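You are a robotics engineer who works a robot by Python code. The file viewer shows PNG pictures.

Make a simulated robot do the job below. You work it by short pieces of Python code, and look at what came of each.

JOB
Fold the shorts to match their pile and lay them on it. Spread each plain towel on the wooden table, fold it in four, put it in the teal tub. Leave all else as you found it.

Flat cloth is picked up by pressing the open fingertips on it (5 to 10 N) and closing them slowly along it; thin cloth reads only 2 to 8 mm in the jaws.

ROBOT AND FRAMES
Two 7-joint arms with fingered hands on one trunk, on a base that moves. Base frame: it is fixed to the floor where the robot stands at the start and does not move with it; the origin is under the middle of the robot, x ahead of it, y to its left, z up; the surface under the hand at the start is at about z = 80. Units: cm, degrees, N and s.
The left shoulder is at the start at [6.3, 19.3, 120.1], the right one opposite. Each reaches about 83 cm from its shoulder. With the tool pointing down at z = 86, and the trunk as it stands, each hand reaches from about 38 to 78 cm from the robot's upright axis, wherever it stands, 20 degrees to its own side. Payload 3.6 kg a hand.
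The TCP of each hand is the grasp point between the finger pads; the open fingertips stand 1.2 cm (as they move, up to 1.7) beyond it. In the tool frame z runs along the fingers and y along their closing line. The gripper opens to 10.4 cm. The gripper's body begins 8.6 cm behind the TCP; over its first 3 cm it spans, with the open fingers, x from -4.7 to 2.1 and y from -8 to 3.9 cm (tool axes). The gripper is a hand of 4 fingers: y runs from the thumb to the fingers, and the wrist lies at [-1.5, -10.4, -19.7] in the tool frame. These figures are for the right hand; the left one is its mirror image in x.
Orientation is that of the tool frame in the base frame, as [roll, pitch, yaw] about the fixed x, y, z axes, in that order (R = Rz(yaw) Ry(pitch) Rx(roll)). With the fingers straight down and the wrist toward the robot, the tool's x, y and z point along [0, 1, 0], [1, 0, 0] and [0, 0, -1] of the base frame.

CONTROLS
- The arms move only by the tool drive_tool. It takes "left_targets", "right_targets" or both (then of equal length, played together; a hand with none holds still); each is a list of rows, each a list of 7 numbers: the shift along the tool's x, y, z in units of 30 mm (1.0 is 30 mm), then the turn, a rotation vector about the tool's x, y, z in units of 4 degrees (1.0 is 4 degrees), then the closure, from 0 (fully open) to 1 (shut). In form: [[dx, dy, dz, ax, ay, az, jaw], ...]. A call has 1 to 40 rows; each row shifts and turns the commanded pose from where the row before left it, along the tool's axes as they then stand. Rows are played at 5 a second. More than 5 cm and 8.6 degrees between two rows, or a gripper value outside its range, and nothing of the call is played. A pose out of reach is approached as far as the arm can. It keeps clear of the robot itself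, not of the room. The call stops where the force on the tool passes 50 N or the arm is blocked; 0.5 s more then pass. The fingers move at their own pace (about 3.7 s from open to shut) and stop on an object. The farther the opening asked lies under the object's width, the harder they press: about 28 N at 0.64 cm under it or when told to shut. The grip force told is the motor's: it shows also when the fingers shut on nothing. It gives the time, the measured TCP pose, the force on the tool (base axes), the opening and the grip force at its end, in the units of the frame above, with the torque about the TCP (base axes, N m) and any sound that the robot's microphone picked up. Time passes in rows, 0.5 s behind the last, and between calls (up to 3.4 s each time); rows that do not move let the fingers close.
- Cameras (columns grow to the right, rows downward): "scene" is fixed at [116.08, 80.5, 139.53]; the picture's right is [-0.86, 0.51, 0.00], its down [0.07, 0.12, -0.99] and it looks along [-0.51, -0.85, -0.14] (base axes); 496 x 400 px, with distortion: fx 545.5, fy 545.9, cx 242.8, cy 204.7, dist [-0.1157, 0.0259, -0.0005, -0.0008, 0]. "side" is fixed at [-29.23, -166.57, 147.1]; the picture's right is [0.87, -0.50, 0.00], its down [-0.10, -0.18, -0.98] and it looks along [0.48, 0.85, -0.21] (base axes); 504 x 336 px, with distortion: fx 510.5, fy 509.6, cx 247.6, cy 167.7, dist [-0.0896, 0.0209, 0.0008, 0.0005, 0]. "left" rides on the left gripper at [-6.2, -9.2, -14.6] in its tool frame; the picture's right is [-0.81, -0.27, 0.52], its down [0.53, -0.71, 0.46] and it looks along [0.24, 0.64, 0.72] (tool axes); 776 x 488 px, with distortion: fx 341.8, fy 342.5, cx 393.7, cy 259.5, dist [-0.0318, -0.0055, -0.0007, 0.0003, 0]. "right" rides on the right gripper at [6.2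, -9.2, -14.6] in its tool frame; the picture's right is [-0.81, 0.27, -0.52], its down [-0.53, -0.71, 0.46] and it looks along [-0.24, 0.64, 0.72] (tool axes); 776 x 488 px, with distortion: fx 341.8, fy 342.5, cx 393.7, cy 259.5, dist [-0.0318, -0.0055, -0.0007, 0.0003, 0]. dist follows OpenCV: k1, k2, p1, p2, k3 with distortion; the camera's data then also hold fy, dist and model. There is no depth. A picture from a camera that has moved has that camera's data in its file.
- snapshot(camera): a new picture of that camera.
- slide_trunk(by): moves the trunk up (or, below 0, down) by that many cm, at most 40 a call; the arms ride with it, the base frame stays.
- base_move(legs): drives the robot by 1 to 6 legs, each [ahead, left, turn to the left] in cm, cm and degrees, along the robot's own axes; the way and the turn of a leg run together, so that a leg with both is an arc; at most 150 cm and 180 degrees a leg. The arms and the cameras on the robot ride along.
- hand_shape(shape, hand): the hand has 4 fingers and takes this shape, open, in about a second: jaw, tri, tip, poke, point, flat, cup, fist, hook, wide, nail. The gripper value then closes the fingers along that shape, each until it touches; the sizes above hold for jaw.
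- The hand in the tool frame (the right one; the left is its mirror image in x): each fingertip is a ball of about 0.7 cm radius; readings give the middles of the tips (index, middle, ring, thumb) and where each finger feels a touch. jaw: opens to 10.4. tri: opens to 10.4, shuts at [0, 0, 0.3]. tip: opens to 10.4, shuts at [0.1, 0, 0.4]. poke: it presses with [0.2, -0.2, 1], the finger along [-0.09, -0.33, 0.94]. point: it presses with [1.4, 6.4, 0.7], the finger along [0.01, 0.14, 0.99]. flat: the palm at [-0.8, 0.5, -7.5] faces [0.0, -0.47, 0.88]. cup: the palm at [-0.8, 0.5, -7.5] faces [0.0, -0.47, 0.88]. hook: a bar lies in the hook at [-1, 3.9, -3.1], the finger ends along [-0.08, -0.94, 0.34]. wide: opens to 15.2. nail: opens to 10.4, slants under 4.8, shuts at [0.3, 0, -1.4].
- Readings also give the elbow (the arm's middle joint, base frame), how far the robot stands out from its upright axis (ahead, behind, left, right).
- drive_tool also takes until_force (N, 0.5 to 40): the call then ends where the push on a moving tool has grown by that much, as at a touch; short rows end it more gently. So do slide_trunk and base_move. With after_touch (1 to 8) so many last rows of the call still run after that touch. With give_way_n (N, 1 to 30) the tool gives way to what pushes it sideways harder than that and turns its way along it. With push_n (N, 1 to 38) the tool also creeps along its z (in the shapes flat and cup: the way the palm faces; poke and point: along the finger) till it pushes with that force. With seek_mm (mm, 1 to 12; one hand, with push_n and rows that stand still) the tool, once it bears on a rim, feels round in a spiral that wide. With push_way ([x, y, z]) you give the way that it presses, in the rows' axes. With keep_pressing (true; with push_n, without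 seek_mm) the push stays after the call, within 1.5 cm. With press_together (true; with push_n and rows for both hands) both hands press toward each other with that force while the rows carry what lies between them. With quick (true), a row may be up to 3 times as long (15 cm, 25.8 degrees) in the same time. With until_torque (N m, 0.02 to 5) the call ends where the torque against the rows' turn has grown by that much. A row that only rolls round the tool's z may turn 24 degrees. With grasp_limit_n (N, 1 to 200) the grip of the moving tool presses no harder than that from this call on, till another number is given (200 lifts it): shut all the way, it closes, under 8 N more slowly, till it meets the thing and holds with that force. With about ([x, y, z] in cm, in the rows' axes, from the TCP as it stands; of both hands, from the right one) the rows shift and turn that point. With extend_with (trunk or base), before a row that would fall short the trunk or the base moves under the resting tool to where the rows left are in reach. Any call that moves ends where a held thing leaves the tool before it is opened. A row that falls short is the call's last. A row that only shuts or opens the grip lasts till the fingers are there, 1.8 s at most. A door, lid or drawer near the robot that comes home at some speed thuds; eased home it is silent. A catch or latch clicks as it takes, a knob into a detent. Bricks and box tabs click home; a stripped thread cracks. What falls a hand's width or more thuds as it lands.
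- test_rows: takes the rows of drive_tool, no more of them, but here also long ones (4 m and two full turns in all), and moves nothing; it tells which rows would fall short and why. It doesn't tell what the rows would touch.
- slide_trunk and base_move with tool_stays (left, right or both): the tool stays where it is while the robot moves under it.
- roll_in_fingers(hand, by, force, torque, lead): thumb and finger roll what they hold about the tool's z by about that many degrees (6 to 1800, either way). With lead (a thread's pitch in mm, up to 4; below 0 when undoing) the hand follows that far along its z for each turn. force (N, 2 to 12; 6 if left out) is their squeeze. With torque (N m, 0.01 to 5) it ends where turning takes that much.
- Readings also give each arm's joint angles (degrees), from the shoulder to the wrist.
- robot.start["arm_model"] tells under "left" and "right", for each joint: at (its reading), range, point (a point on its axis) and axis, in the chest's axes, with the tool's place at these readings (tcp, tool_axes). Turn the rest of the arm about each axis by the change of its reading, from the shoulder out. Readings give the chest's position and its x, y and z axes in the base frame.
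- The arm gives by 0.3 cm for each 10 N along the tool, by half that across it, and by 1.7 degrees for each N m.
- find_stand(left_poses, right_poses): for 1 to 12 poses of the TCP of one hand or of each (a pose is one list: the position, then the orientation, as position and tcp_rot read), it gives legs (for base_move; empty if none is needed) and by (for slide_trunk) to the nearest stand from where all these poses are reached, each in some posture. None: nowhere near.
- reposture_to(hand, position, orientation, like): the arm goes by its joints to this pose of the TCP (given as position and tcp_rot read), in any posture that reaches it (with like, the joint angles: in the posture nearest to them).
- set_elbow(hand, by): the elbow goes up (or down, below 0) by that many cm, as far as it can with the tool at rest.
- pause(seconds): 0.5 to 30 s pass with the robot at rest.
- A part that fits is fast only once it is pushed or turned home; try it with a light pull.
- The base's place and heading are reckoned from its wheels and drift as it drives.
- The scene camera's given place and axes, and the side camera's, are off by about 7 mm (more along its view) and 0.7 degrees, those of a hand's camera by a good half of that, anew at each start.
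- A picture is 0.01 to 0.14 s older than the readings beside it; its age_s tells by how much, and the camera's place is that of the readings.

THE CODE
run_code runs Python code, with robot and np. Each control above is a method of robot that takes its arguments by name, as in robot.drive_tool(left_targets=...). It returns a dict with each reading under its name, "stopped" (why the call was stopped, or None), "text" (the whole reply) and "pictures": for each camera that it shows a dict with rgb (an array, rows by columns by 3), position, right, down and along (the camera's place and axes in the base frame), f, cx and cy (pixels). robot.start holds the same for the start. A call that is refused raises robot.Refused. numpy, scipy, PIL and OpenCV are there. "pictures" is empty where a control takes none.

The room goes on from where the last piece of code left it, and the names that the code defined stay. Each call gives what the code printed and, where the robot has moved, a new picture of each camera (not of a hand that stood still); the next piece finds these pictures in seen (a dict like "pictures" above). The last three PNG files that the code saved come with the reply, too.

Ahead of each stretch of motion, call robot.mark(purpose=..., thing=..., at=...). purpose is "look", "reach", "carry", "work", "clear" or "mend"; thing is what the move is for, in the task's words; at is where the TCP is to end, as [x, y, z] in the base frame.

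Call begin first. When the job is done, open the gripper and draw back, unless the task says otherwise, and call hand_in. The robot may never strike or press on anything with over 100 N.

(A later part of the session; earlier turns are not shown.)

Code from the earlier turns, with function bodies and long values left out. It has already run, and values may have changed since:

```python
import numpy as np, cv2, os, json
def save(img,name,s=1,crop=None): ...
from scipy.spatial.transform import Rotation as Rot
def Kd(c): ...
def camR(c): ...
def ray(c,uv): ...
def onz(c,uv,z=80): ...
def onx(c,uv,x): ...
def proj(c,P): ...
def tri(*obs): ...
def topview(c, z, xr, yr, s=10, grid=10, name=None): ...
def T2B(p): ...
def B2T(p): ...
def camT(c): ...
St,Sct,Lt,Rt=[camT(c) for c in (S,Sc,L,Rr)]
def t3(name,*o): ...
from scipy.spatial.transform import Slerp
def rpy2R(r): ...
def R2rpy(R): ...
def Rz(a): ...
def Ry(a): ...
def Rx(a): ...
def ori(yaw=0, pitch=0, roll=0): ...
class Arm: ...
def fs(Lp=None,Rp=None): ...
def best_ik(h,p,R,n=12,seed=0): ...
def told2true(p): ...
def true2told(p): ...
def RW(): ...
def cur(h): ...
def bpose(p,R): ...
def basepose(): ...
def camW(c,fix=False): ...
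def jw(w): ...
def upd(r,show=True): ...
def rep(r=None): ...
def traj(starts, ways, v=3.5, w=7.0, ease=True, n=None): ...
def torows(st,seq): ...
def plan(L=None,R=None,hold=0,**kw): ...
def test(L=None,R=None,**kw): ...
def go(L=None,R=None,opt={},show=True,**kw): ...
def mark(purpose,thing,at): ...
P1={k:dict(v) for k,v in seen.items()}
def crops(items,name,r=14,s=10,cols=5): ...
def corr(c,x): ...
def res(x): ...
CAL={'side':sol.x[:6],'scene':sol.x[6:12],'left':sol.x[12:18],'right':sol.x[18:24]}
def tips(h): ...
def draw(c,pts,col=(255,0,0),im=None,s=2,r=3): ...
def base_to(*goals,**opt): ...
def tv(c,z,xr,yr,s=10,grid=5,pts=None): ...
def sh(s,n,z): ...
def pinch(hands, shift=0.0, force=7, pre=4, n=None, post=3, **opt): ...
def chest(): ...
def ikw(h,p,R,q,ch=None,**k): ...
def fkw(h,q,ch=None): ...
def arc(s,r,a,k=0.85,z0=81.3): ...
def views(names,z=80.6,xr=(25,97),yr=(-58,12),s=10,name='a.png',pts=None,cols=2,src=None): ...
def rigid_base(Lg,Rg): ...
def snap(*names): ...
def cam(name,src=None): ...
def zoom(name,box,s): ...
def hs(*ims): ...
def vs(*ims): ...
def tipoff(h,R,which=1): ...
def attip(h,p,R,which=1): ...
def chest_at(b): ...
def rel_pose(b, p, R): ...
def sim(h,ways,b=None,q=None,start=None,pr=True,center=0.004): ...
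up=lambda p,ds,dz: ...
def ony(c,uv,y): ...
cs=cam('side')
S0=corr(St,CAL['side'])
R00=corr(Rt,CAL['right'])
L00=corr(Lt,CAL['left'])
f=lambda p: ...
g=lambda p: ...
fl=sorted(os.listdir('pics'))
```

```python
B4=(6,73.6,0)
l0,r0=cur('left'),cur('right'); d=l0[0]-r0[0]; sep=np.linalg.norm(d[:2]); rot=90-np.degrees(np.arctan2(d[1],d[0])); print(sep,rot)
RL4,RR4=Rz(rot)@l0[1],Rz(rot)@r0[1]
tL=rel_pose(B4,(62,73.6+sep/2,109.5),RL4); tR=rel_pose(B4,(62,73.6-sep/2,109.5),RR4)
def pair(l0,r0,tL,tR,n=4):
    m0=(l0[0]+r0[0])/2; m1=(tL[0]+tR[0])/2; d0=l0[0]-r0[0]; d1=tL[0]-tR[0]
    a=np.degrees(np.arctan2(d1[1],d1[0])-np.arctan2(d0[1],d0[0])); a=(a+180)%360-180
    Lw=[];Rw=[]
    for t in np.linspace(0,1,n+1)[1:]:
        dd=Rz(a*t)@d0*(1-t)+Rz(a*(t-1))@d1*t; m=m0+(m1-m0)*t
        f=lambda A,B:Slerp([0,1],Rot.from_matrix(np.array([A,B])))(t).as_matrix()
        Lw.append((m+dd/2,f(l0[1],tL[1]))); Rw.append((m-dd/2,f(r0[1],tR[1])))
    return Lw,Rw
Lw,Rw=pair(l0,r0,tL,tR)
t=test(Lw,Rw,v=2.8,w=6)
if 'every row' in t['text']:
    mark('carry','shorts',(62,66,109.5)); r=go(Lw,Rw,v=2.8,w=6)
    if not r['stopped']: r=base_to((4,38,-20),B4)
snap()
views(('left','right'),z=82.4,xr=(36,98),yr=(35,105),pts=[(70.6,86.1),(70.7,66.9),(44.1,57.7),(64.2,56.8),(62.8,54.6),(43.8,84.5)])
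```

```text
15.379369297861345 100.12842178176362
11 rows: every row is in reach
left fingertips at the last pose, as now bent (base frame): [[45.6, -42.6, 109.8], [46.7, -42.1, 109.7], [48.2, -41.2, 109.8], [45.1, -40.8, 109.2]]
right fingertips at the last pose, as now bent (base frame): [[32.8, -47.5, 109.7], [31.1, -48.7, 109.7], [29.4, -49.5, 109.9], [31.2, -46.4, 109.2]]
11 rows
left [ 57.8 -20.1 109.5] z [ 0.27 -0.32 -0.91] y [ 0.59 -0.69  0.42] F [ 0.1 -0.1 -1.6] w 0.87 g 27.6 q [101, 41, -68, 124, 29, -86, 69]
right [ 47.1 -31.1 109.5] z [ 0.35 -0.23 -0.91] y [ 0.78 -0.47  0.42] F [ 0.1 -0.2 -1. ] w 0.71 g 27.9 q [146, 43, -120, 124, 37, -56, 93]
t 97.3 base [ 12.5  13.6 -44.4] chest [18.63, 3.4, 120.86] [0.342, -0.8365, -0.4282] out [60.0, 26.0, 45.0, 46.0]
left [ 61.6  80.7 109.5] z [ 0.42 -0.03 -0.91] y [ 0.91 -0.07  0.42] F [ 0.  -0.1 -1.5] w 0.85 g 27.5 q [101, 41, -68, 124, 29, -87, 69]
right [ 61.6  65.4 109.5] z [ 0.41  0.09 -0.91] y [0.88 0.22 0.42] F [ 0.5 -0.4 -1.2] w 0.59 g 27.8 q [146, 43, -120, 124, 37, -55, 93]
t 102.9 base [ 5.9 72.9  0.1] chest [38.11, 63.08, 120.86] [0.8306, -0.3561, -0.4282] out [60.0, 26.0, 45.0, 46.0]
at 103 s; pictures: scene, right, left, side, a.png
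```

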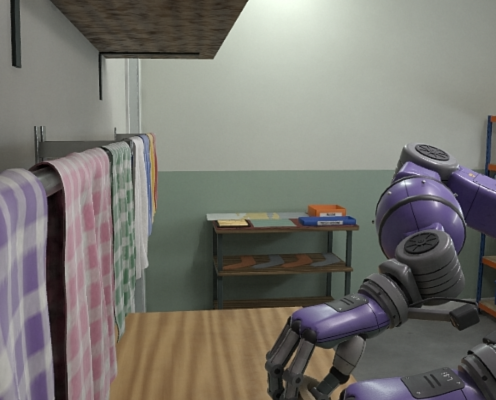

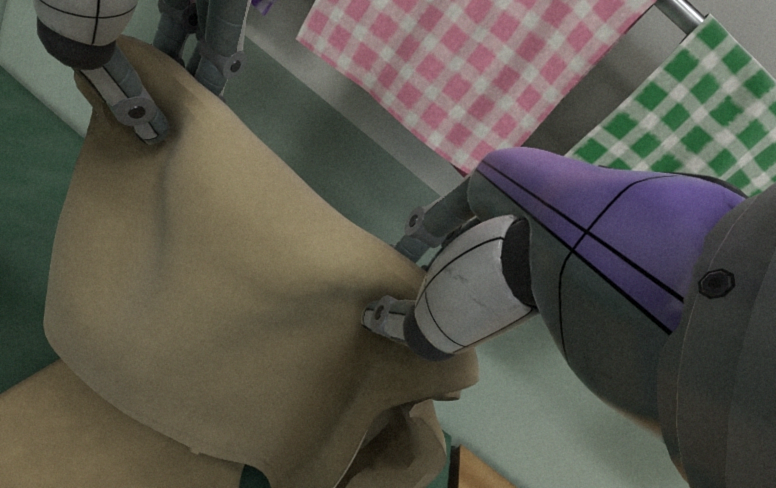

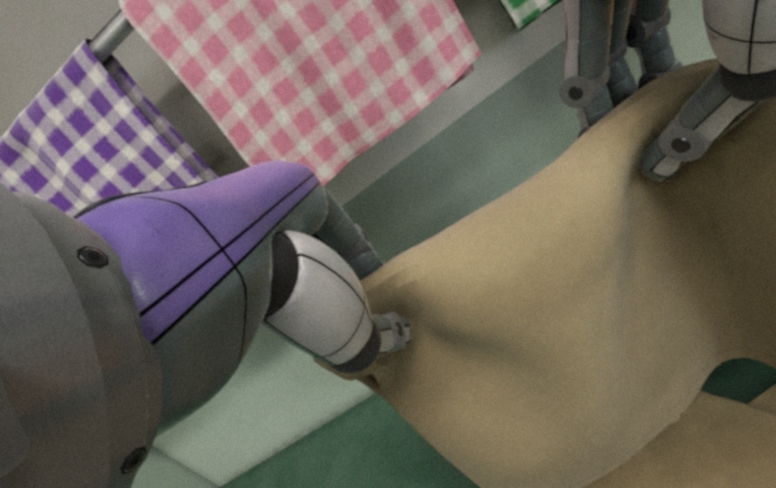

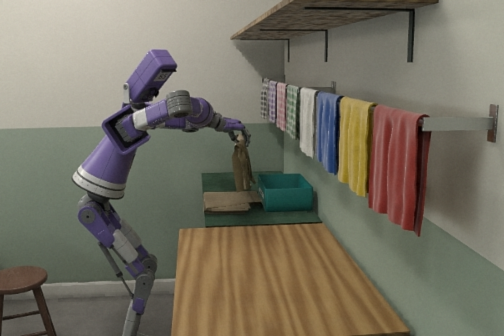

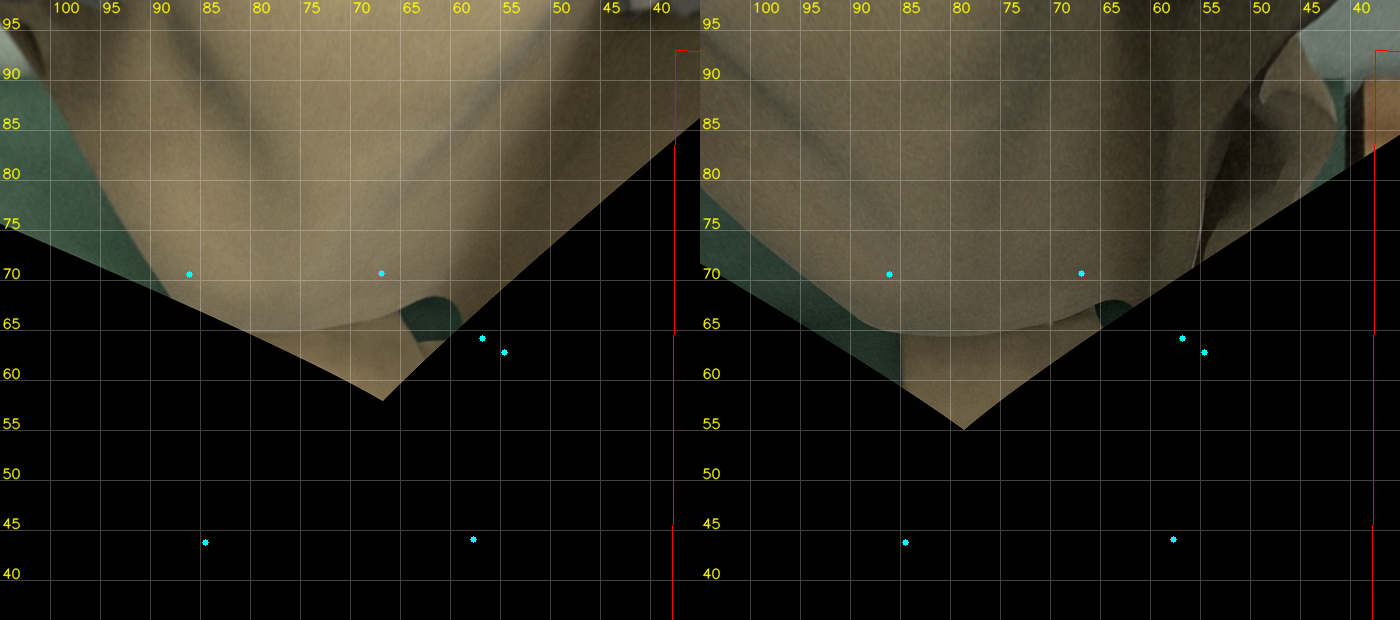

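```python
cs=cam('side'); im=draw(cs,np.vstack([tips('left'),tips('right'),[[u,v,88] for u in (58,62,66) for v in (60,84)]]),s=10,r=4)
save(im[1100:2250,1950:3200],'a.png')
```

```text
at 103 s; pictures: a.png
```

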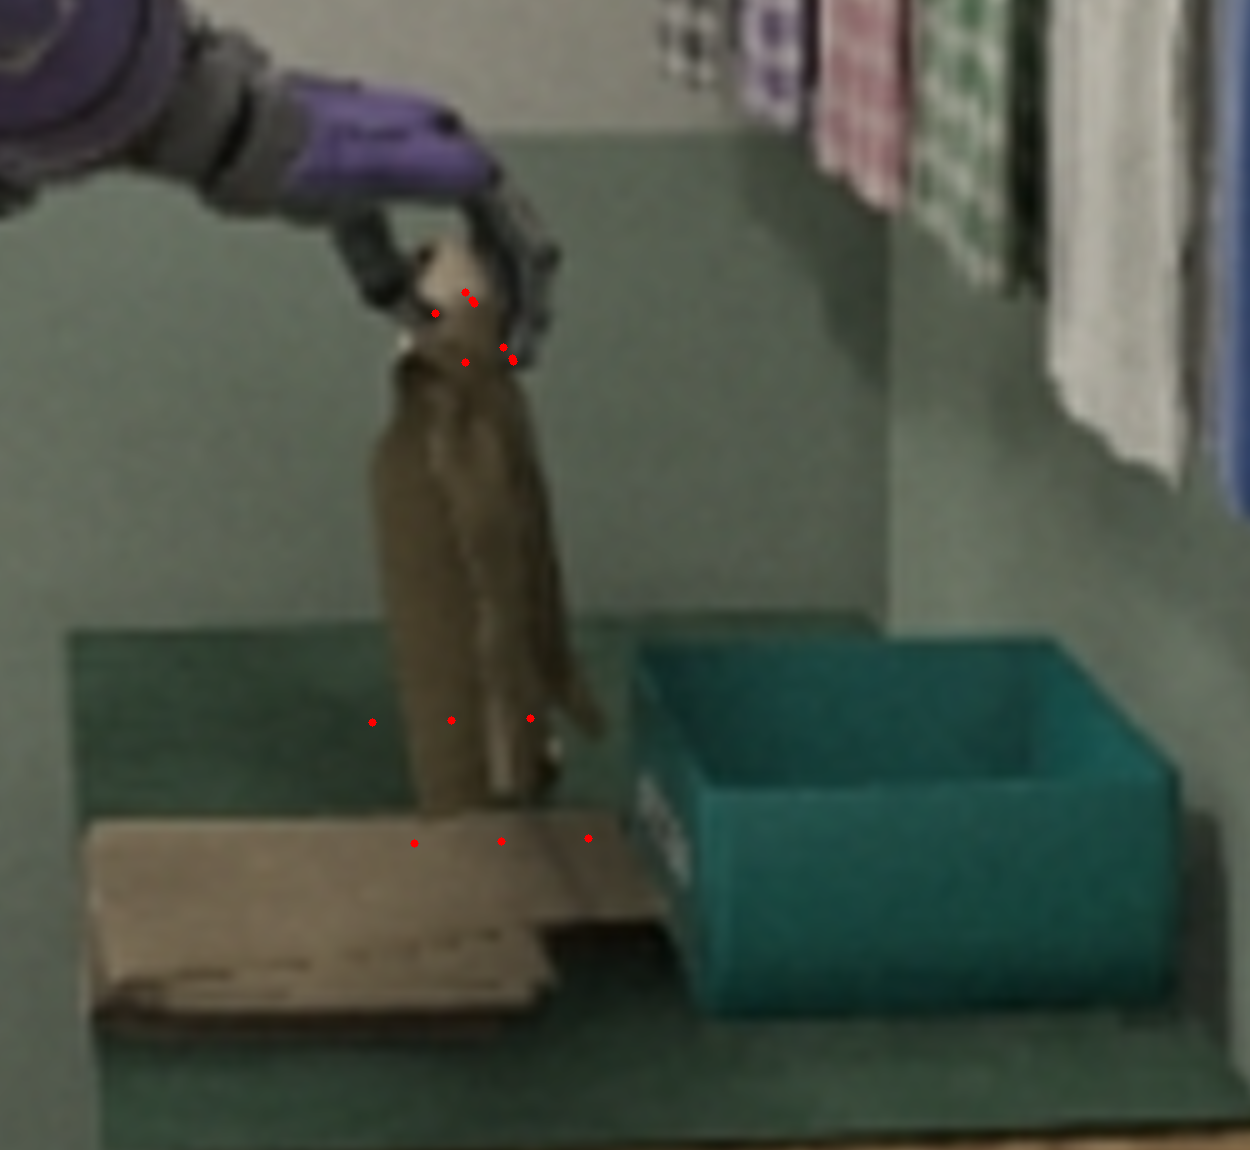

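```python
l0,r0=cur('left'),cur('right')
def pit(R,a): return Ry(-a)@R
path=[(64,106.8,0),(65.8,104,0),(63.8,101,2),(48.6,85.4,17)]
Lw=[((u,80.7,z),pit(l0[1],a)) for u,z,a in path]; Rw=[((u,65.4,z),pit(r0[1],a)) for u,z,a in path]
sim('right',Rw)
t=test(Lw,Rw,v=1.8)
if 'every row' in t['text']:
    mark('carry','shorts',Rw[-1][0]); r=go(Lw,Rw,v=1.8)
snap()
PP=[(70.6,85.5),(70.7,66.3),(44.1,57.1),(64.2,56.2),(62.8,54),(43.8,84.5)]
views(('left','right'),z=83,xr=(36,98),yr=(35,105),pts=PP)
save(zoom('side',(180,160,320,230),10),'b.png')
```

```text
right [ 64.  65. 107.] q [140, 41, -120, 119, 32, -53, 93] err 0.0 elbow [ 35.  35. 129.]
  right [ 66.  65. 104.] q [135, 40, -119, 114, 27, -51, 94] err 0.0 elbow [ 36.  36. 127.]
  right [ 64.  65. 101.] q [130, 42, -119, 119, 17, -56, 99] err 0.0 elbow [ 37.  35. 125.]
  right [49. 65. 85.] q [91, 40, -129, 127, -41, -90, 111] err 0.0 elbow [ 34.  35. 108.]
20 rows: every row is in reach
left fingertips at the last pose, as now bent (base frame): [[77.5, 54.4, 86.0], [78.0, 55.5, 85.9], [78.4, 57.2, 86.1], [76.2, 55.4, 84.9]]
right fingertips at the last pose, as now bent (base frame): [[71.9, 41.9, 86.0], [71.3, 39.9, 85.9], [70.5, 38.3, 86.0], [70.2, 41.8, 84.9]]
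20 rows
left [48.5 80.7 85.6] z [ 0.67 -0.04 -0.74] y [ 0.74 -0.07  0.67] F [-0.8 -1.1  2.6] w 0.85 g 28.0 q [59, 44, -94, 127, -48, -83, 95]
right [48.5 65.5 85.4] z [ 0.66  0.09 -0.75] y [0.72 0.22 0.66] F [0.6 0.1 1.8] w 0.36 g 27.9 q [87, 42, -125, 127, -42, -88, 109]
t 110.1 base [ 5.9 73.   0.1] chest [38.11, 63.16, 120.86] [0.8306, -0.3562, -0.4279] out [46.0, 26.0, 45.0, 46.0]
at 110 s; pictures: scene, right, left, side, a.png, b.png
```

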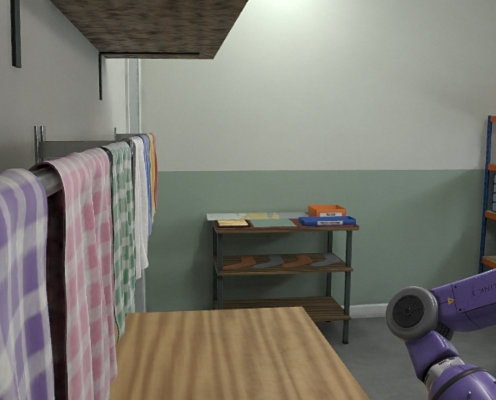

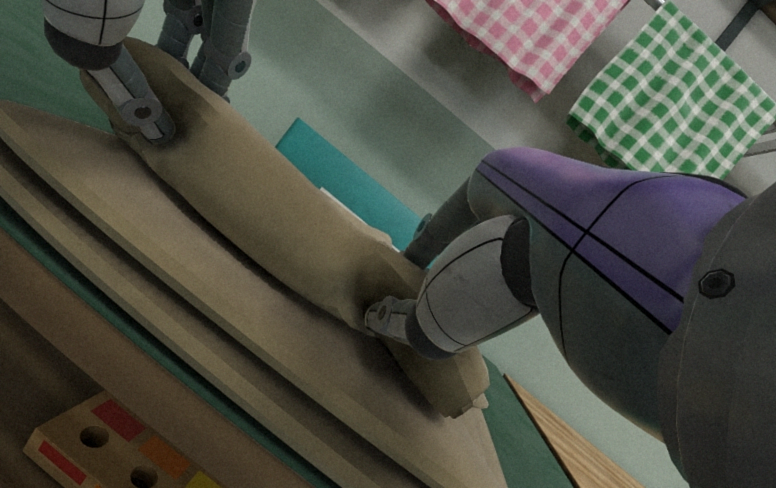

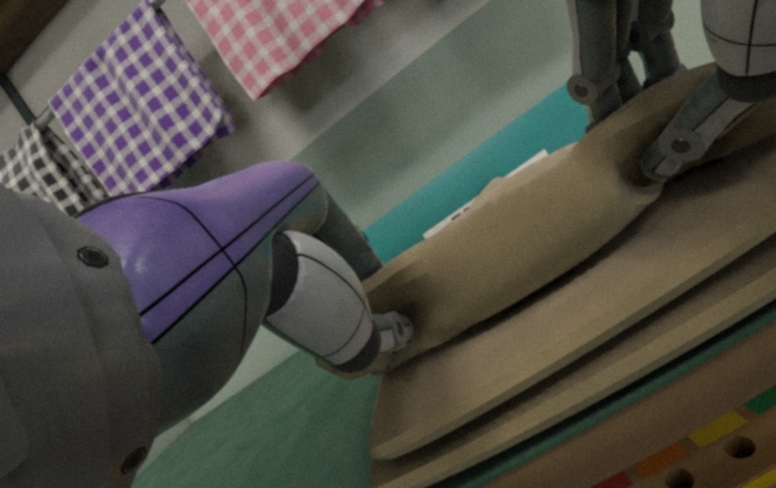

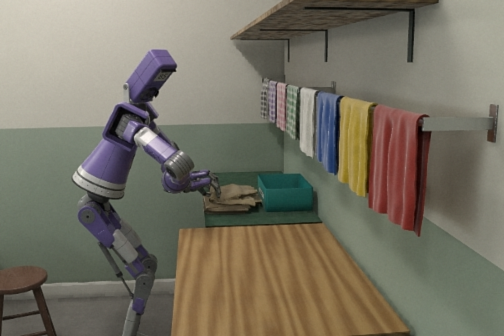

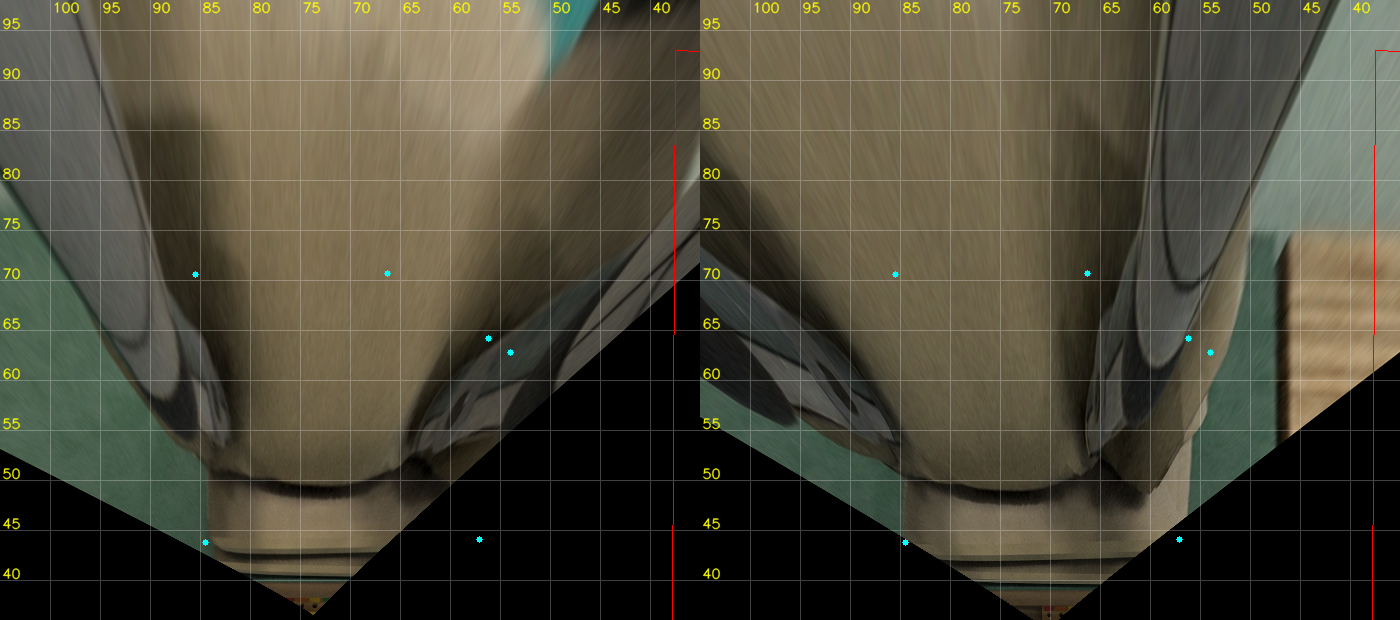

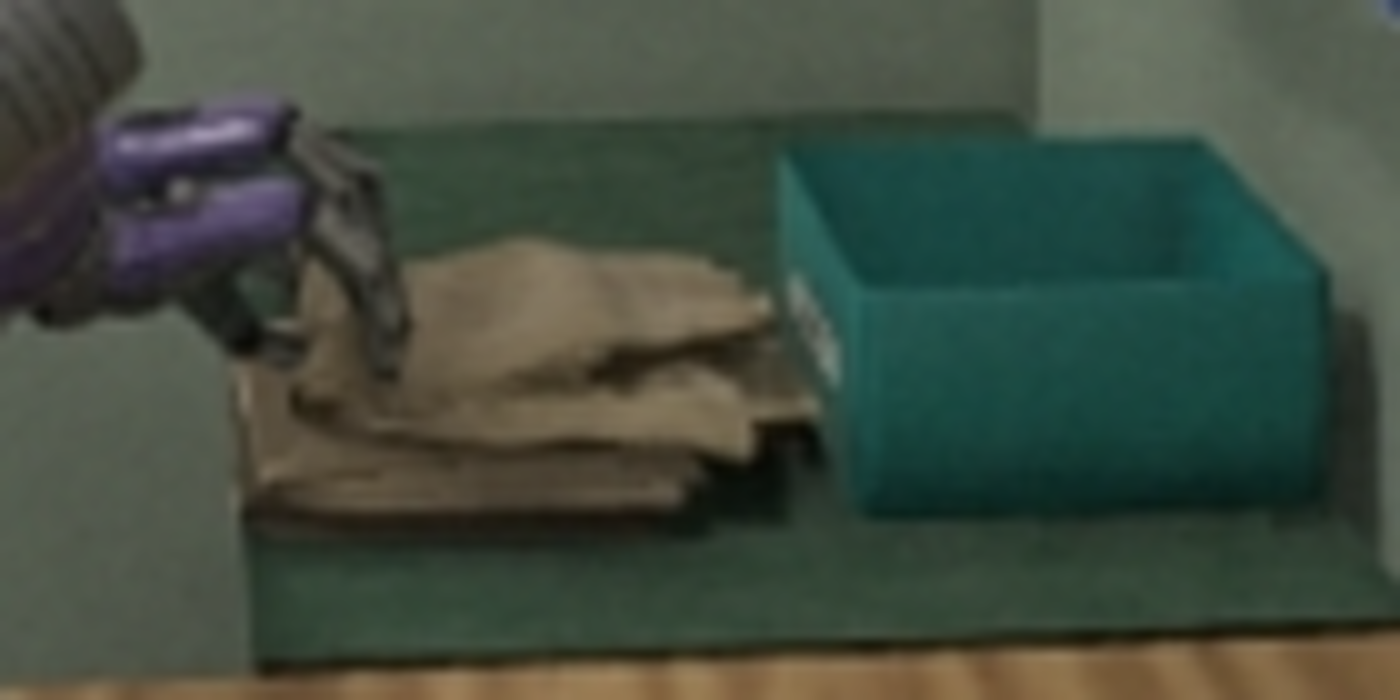

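```python
l0,r0=cur('left'),cur('right')
Lw=[((47.4,80.7,86.6),pit(l0[1],2)),((45.8,80.7,86.0),pit(l0[1],6))]; Rw=[((47.4,65.4,86.6),pit(r0[1],2)),((45.8,65.4,86.0),pit(r0[1],6))]
mark('carry','shorts',Rw[-1][0]); r=go(Lw,Rw,v=0.9)
snap()
save(zoom('side',(180,160,320,230),10),'b.png')
```

```text
6 rows
left [45.9 80.7 85.9] z [ 0.74 -0.03 -0.67] y [ 0.67 -0.07  0.74] F [ 0.9 -0.1 -0.6] w 0.78 g 28.5 q [56, 44, -98, 127, -60, -88, 97]
right [45.9 65.4 86. ] z [ 0.73  0.09 -0.67] y [0.65 0.21 0.73] F [1.5 0.4 0.3] w 0.36 g 28.2 q [77, 44, -121, 128, -55, -91, 104]
t 111.7 base [ 5.9 73.   0.1] chest [38.17, 63.15, 120.81] [0.8302, -0.356, -0.429] out [43.0, 26.0, 45.0, 46.0]
at 112 s; pictures: scene, right, left, side, b.png
```

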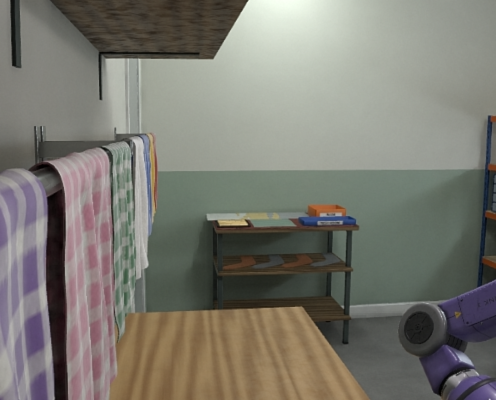

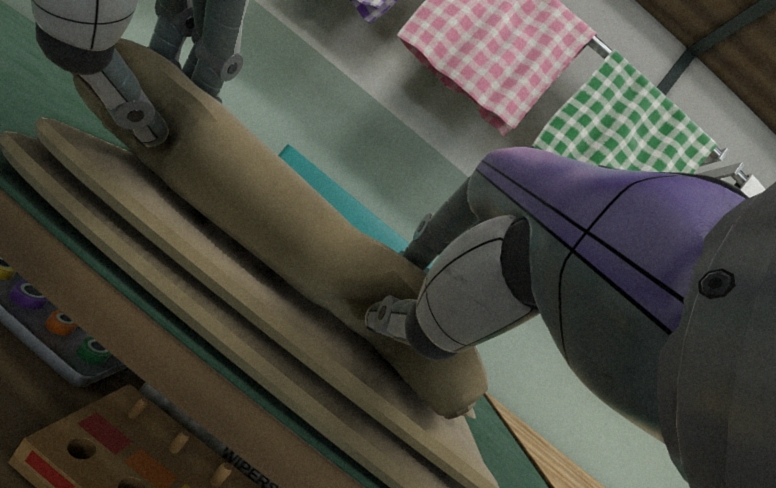

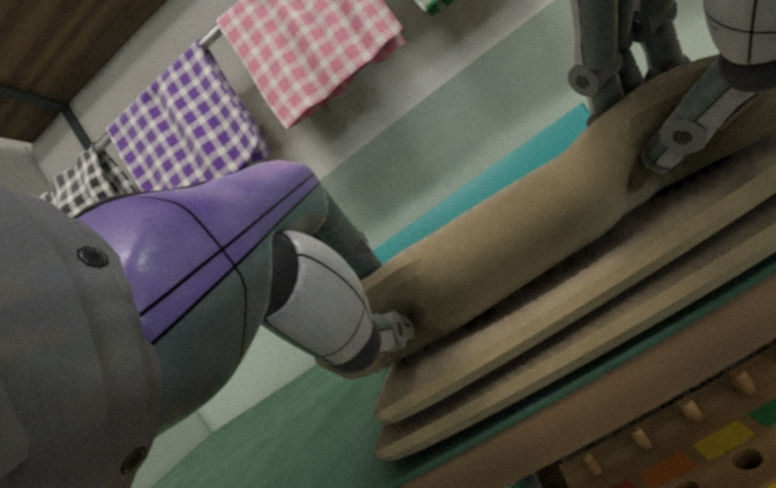

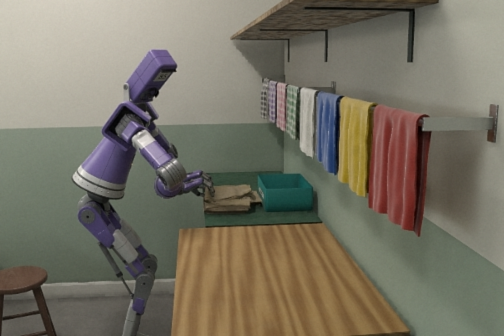

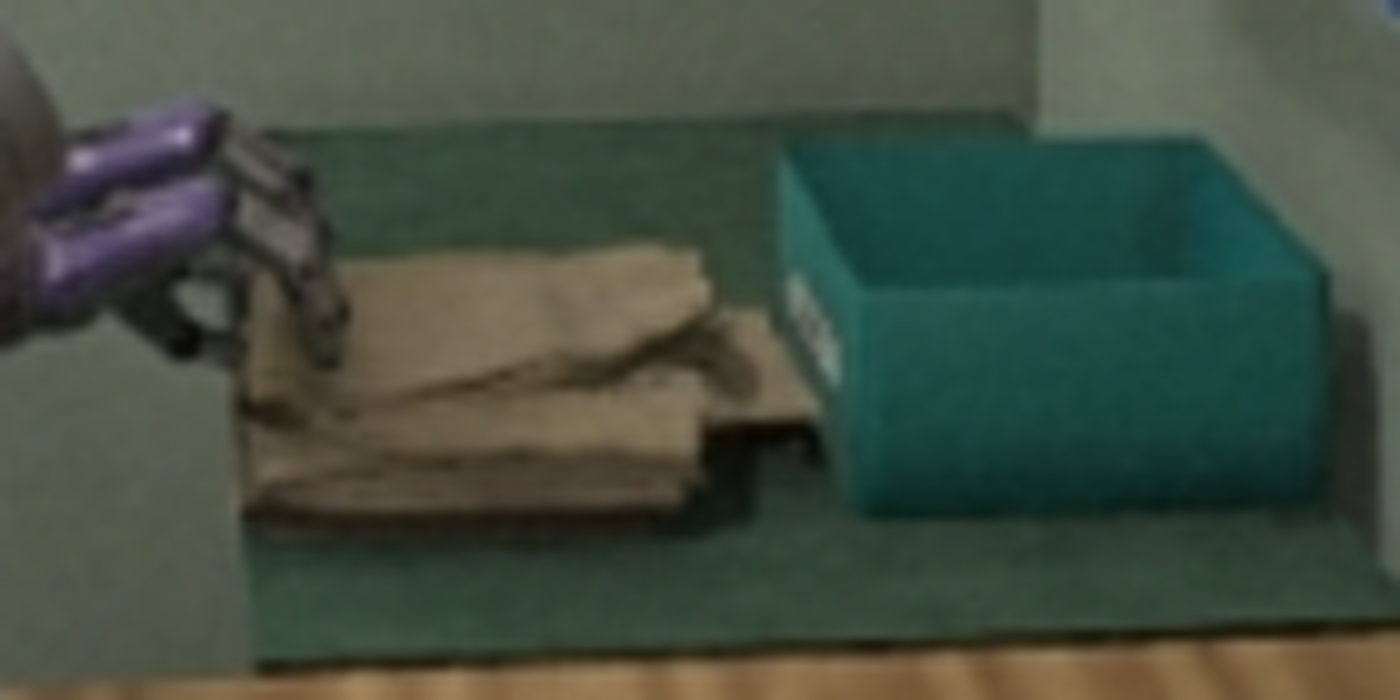

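```python
l0,r0=cur('left'),cur('right')
mark('clear','shorts',(48,62,100))
r=go([((45.6,80.7,86.0),None,jw(3.2))],[((45.6,65.4,86.0),None,jw(3.2))],n=5,ease=False,show=False)
Lw=[((42,81,87.3),pit(l0[1],-6),jw(3.6)),((44,83,94),ori(0,20)),((50,84,101),ori(0,5))]
Rw=[((42,65,87.3),pit(r0[1],-6),jw(3.6)),((44,63,94),ori(0,20)),((50,61,101),ori(0,5))]
t=test(Lw,Rw,v=3)
if 'every row' in t['text']: r=go(Lw,Rw,v=3)
snap()
views(('left','right'),z=84,xr=(36,98),yr=(35,105),pts=PP)
save(zoom('side',(180,160,320,230),10),'b.png')
```

```text
10 rows: left hand would fall short: row 4, 5, 6, 7, 8, 9, 10 (row 4: joint 4 at its end (1 is at the shoulder); short by 0.9 cm and 3.0 degrees; another posture of the arm reaches the last pose; with extend_with the robot looks for a place from which the rows are in reach)
right hand would fall short: row 4, 5, 6, 7, 8, 9, 10 (row 4: joint 4 at its end (1 is at the shoulder); short by 1.3 cm and 4.0 degrees; another posture of the arm reaches the last pose; with extend_with the robot looks for a place from which the rows are in reach)
left fingertips at the last pose, as now bent (base frame): [[80.9, 56.0, 100.8], [81.6, 57.5, 100.8], [82.2, 59.1, 101.2], [76.9, 58.5, 100.5]]
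right fingertips at the last pose, as now bent (base frame): [[72.3, 36.0, 100.9], [71.7, 34.4, 100.9], [71.0, 32.9, 101.3], [67.8, 37.3, 100.5]]
at 114 s; pictures: scene, right, left, side, a.png, b.png
```

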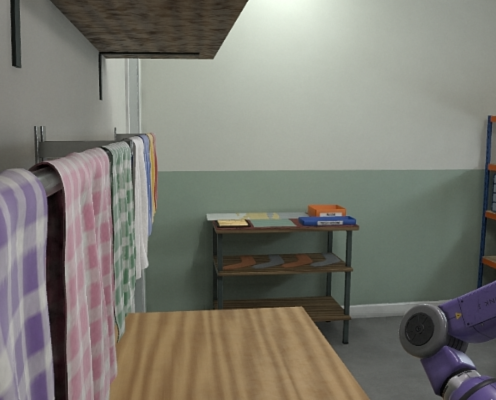

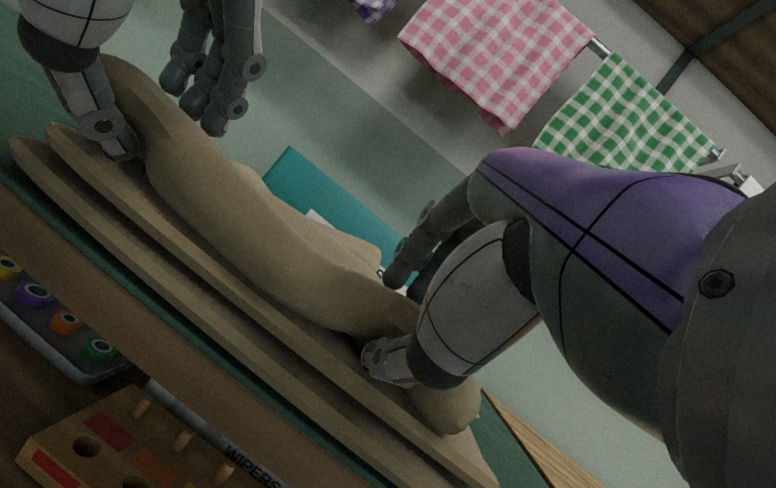

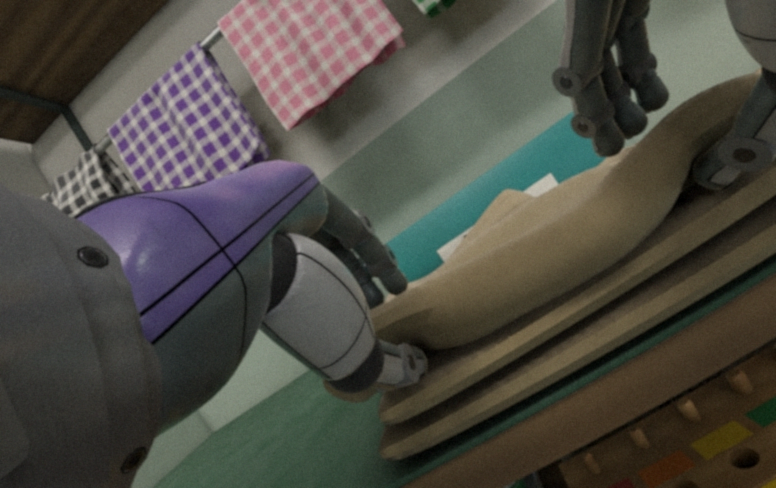

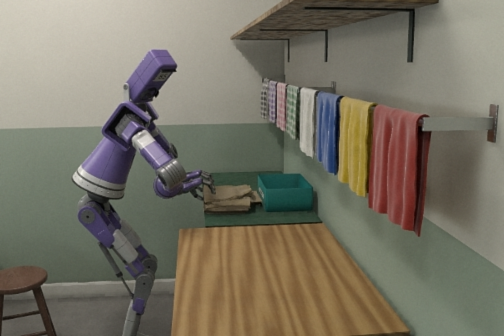

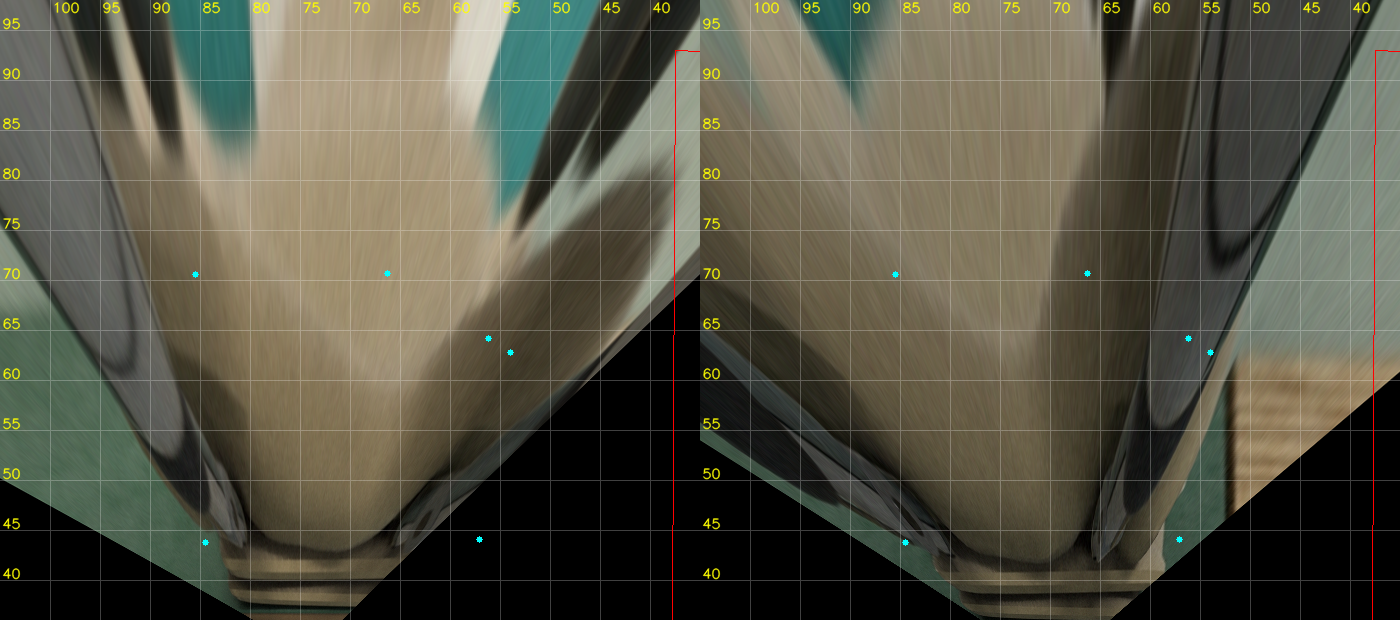

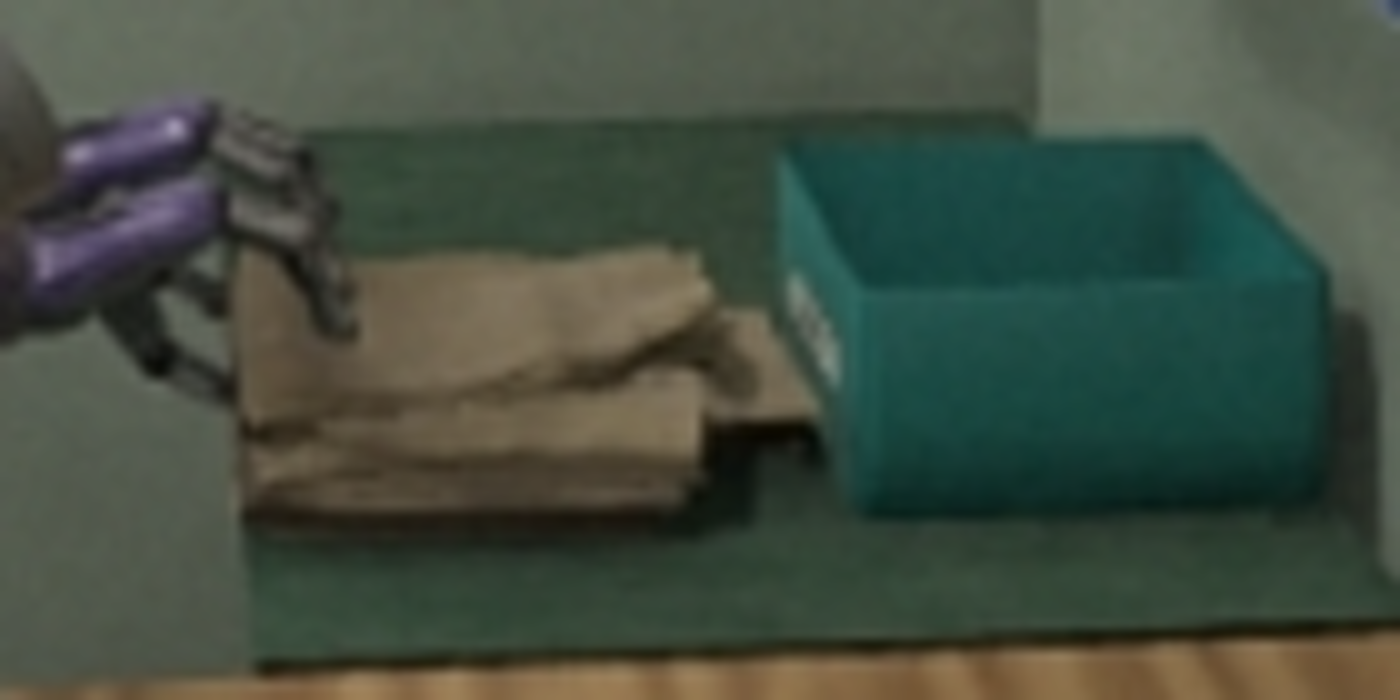

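```python
Lw=[((43.3,81,86.8),pit(l0[1],-3),jw(4)),((45,82,90.5),pit(l0[1],-18)),((54,85,100),ori(0,5))]
Rw=[((43.3,65,86.8),pit(r0[1],-3),jw(4)),((45,64,90.5),pit(r0[1],-18)),((54,60,100),ori(0,5))]
t=test(Lw,Rw,v=2.6)
if 'every row' in t['text']:
    mark('clear','shorts',(54,60,100)); r=go(Lw,Rw,v=2.6)
snap()
views(('left','right'),z=84,xr=(36,98),yr=(35,105),pts=PP)
save(zoom('side',(180,160,320,230),10),'b.png')
```

```text
10 rows: left hand would fall short: row 4, 5, 6, 7, 8, 9, 10 (row 4: joint 4 at its end (1 is at the shoulder); short by 0.6 cm and 2.0 degrees; another posture of the arm reaches the last pose; with extend_with the robot looks for a place from which the rows are in reach)
right hand would fall short: row 4, 5, 6, 7, 8, 9, 10 (row 4: joint 4 at its end (1 is at the shoulder); short by 1.0 cm and 3.0 degrees; another posture of the arm reaches the last pose; with extend_with the robot looks for a place from which the rows are in reach)
left fingertips at the last pose, as now bent (base frame): [[85.0, 55.3, 99.8], [85.7, 56.9, 99.8], [86.3, 58.5, 100.2], [81.0, 57.8, 99.5]]
right fingertips at the last pose, as now bent (base frame): [[75.6, 33.5, 99.9], [75.0, 31.9, 99.9], [74.3, 30.4, 100.3], [71.1, 34.8, 99.5]]
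at 114 s; pictures: scene, side, a.png, b.png
```

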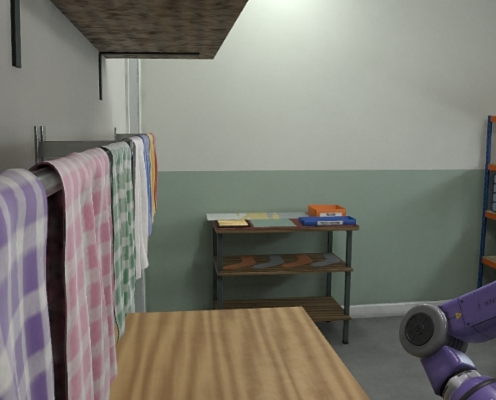

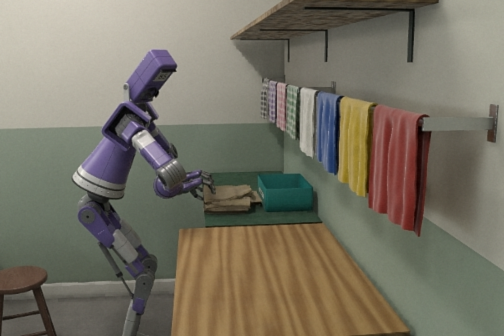

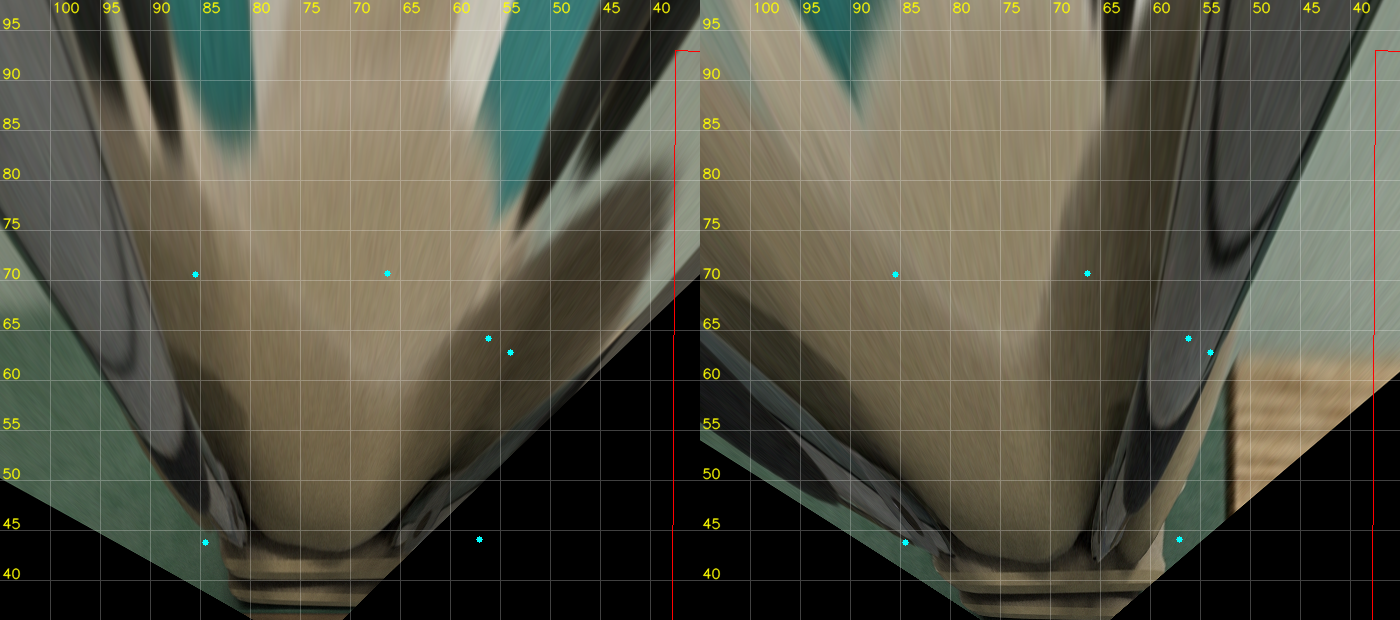

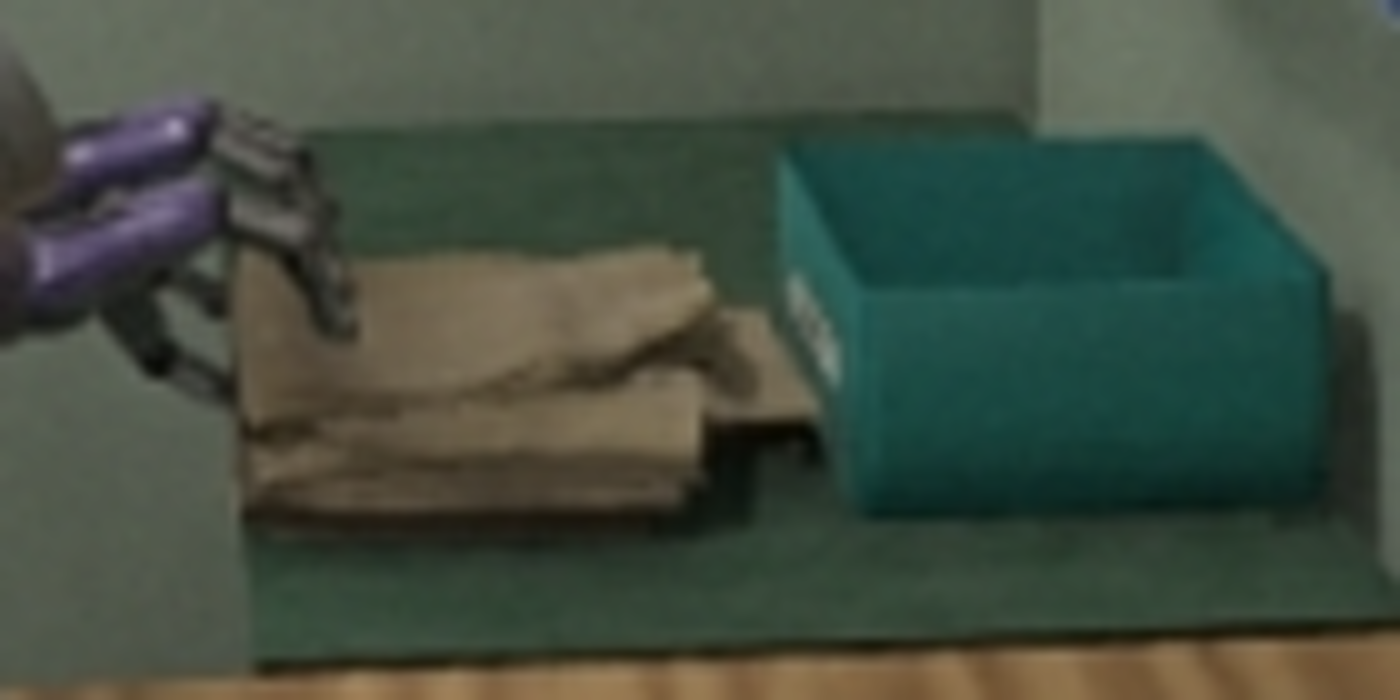

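```python
Lw=[((43.6,81,86.6),pit(l0[1],0),jw(4)),((44.5,81.5,89.8),pit(l0[1],0)),((51,83,94),ori(-3,36)),((57,85,100),ori(0,5))]
Rw=[((43.6,65,86.6),pit(r0[1],0),jw(4)),((44.5,64.5,89.8),pit(r0[1],0)),((51,63,94),ori(8,36)),((57,60,100),ori(0,5))]
t=test(Lw,Rw,v=2.6)
if 'every row' in t['text']:
    mark('clear','shorts',(57,60,100)); r=go(Lw,Rw,v=2.6)
    snap()
    views(('left','right'),z=84,xr=(36,98),yr=(35,105),pts=PP)
    save(zoom('side',(180,160,320,230),10),'b.png')
```

```text
12 rows: every row is in reach
left fingertips at the last pose, as now bent (base frame): [[87.7, 54.1, 99.8], [88.4, 55.7, 99.8], [89.0, 57.3, 100.2], [83.7, 56.6, 99.5]]
right fingertips at the last pose, as now bent (base frame): [[78.3, 32.3, 99.9], [77.7, 30.7, 99.9], [77.0, 29.2, 100.3], [73.9, 33.6, 99.5]]
12 rows
left [ 57.   84.9 100. ] z [ 0.09  0.   -1.  ] y [ 1.   -0.01  0.09] F [ 0.3  0.  -0.4] w 3.84 g 0.0 q [92, 45, -66, 124, 40, -91, 68]
right [ 57.   60.  100.1] z [ 0.09 -0.   -1.  ] y [1.   0.   0.09] F [-0.2 -0.4 -0.1] w 4.05 g 0.1 q [112, 50, -88, 124, 46, -80, 78]
t 116.9 base [ 5.9 73.   0.1] chest [38.12, 63.16, 120.9] [0.8308, -0.3563, -0.4275] out [57.0, 26.0, 47.0, 48.0]
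at 117 s; pictures: scene, right, left, side, a.png, b.png
```

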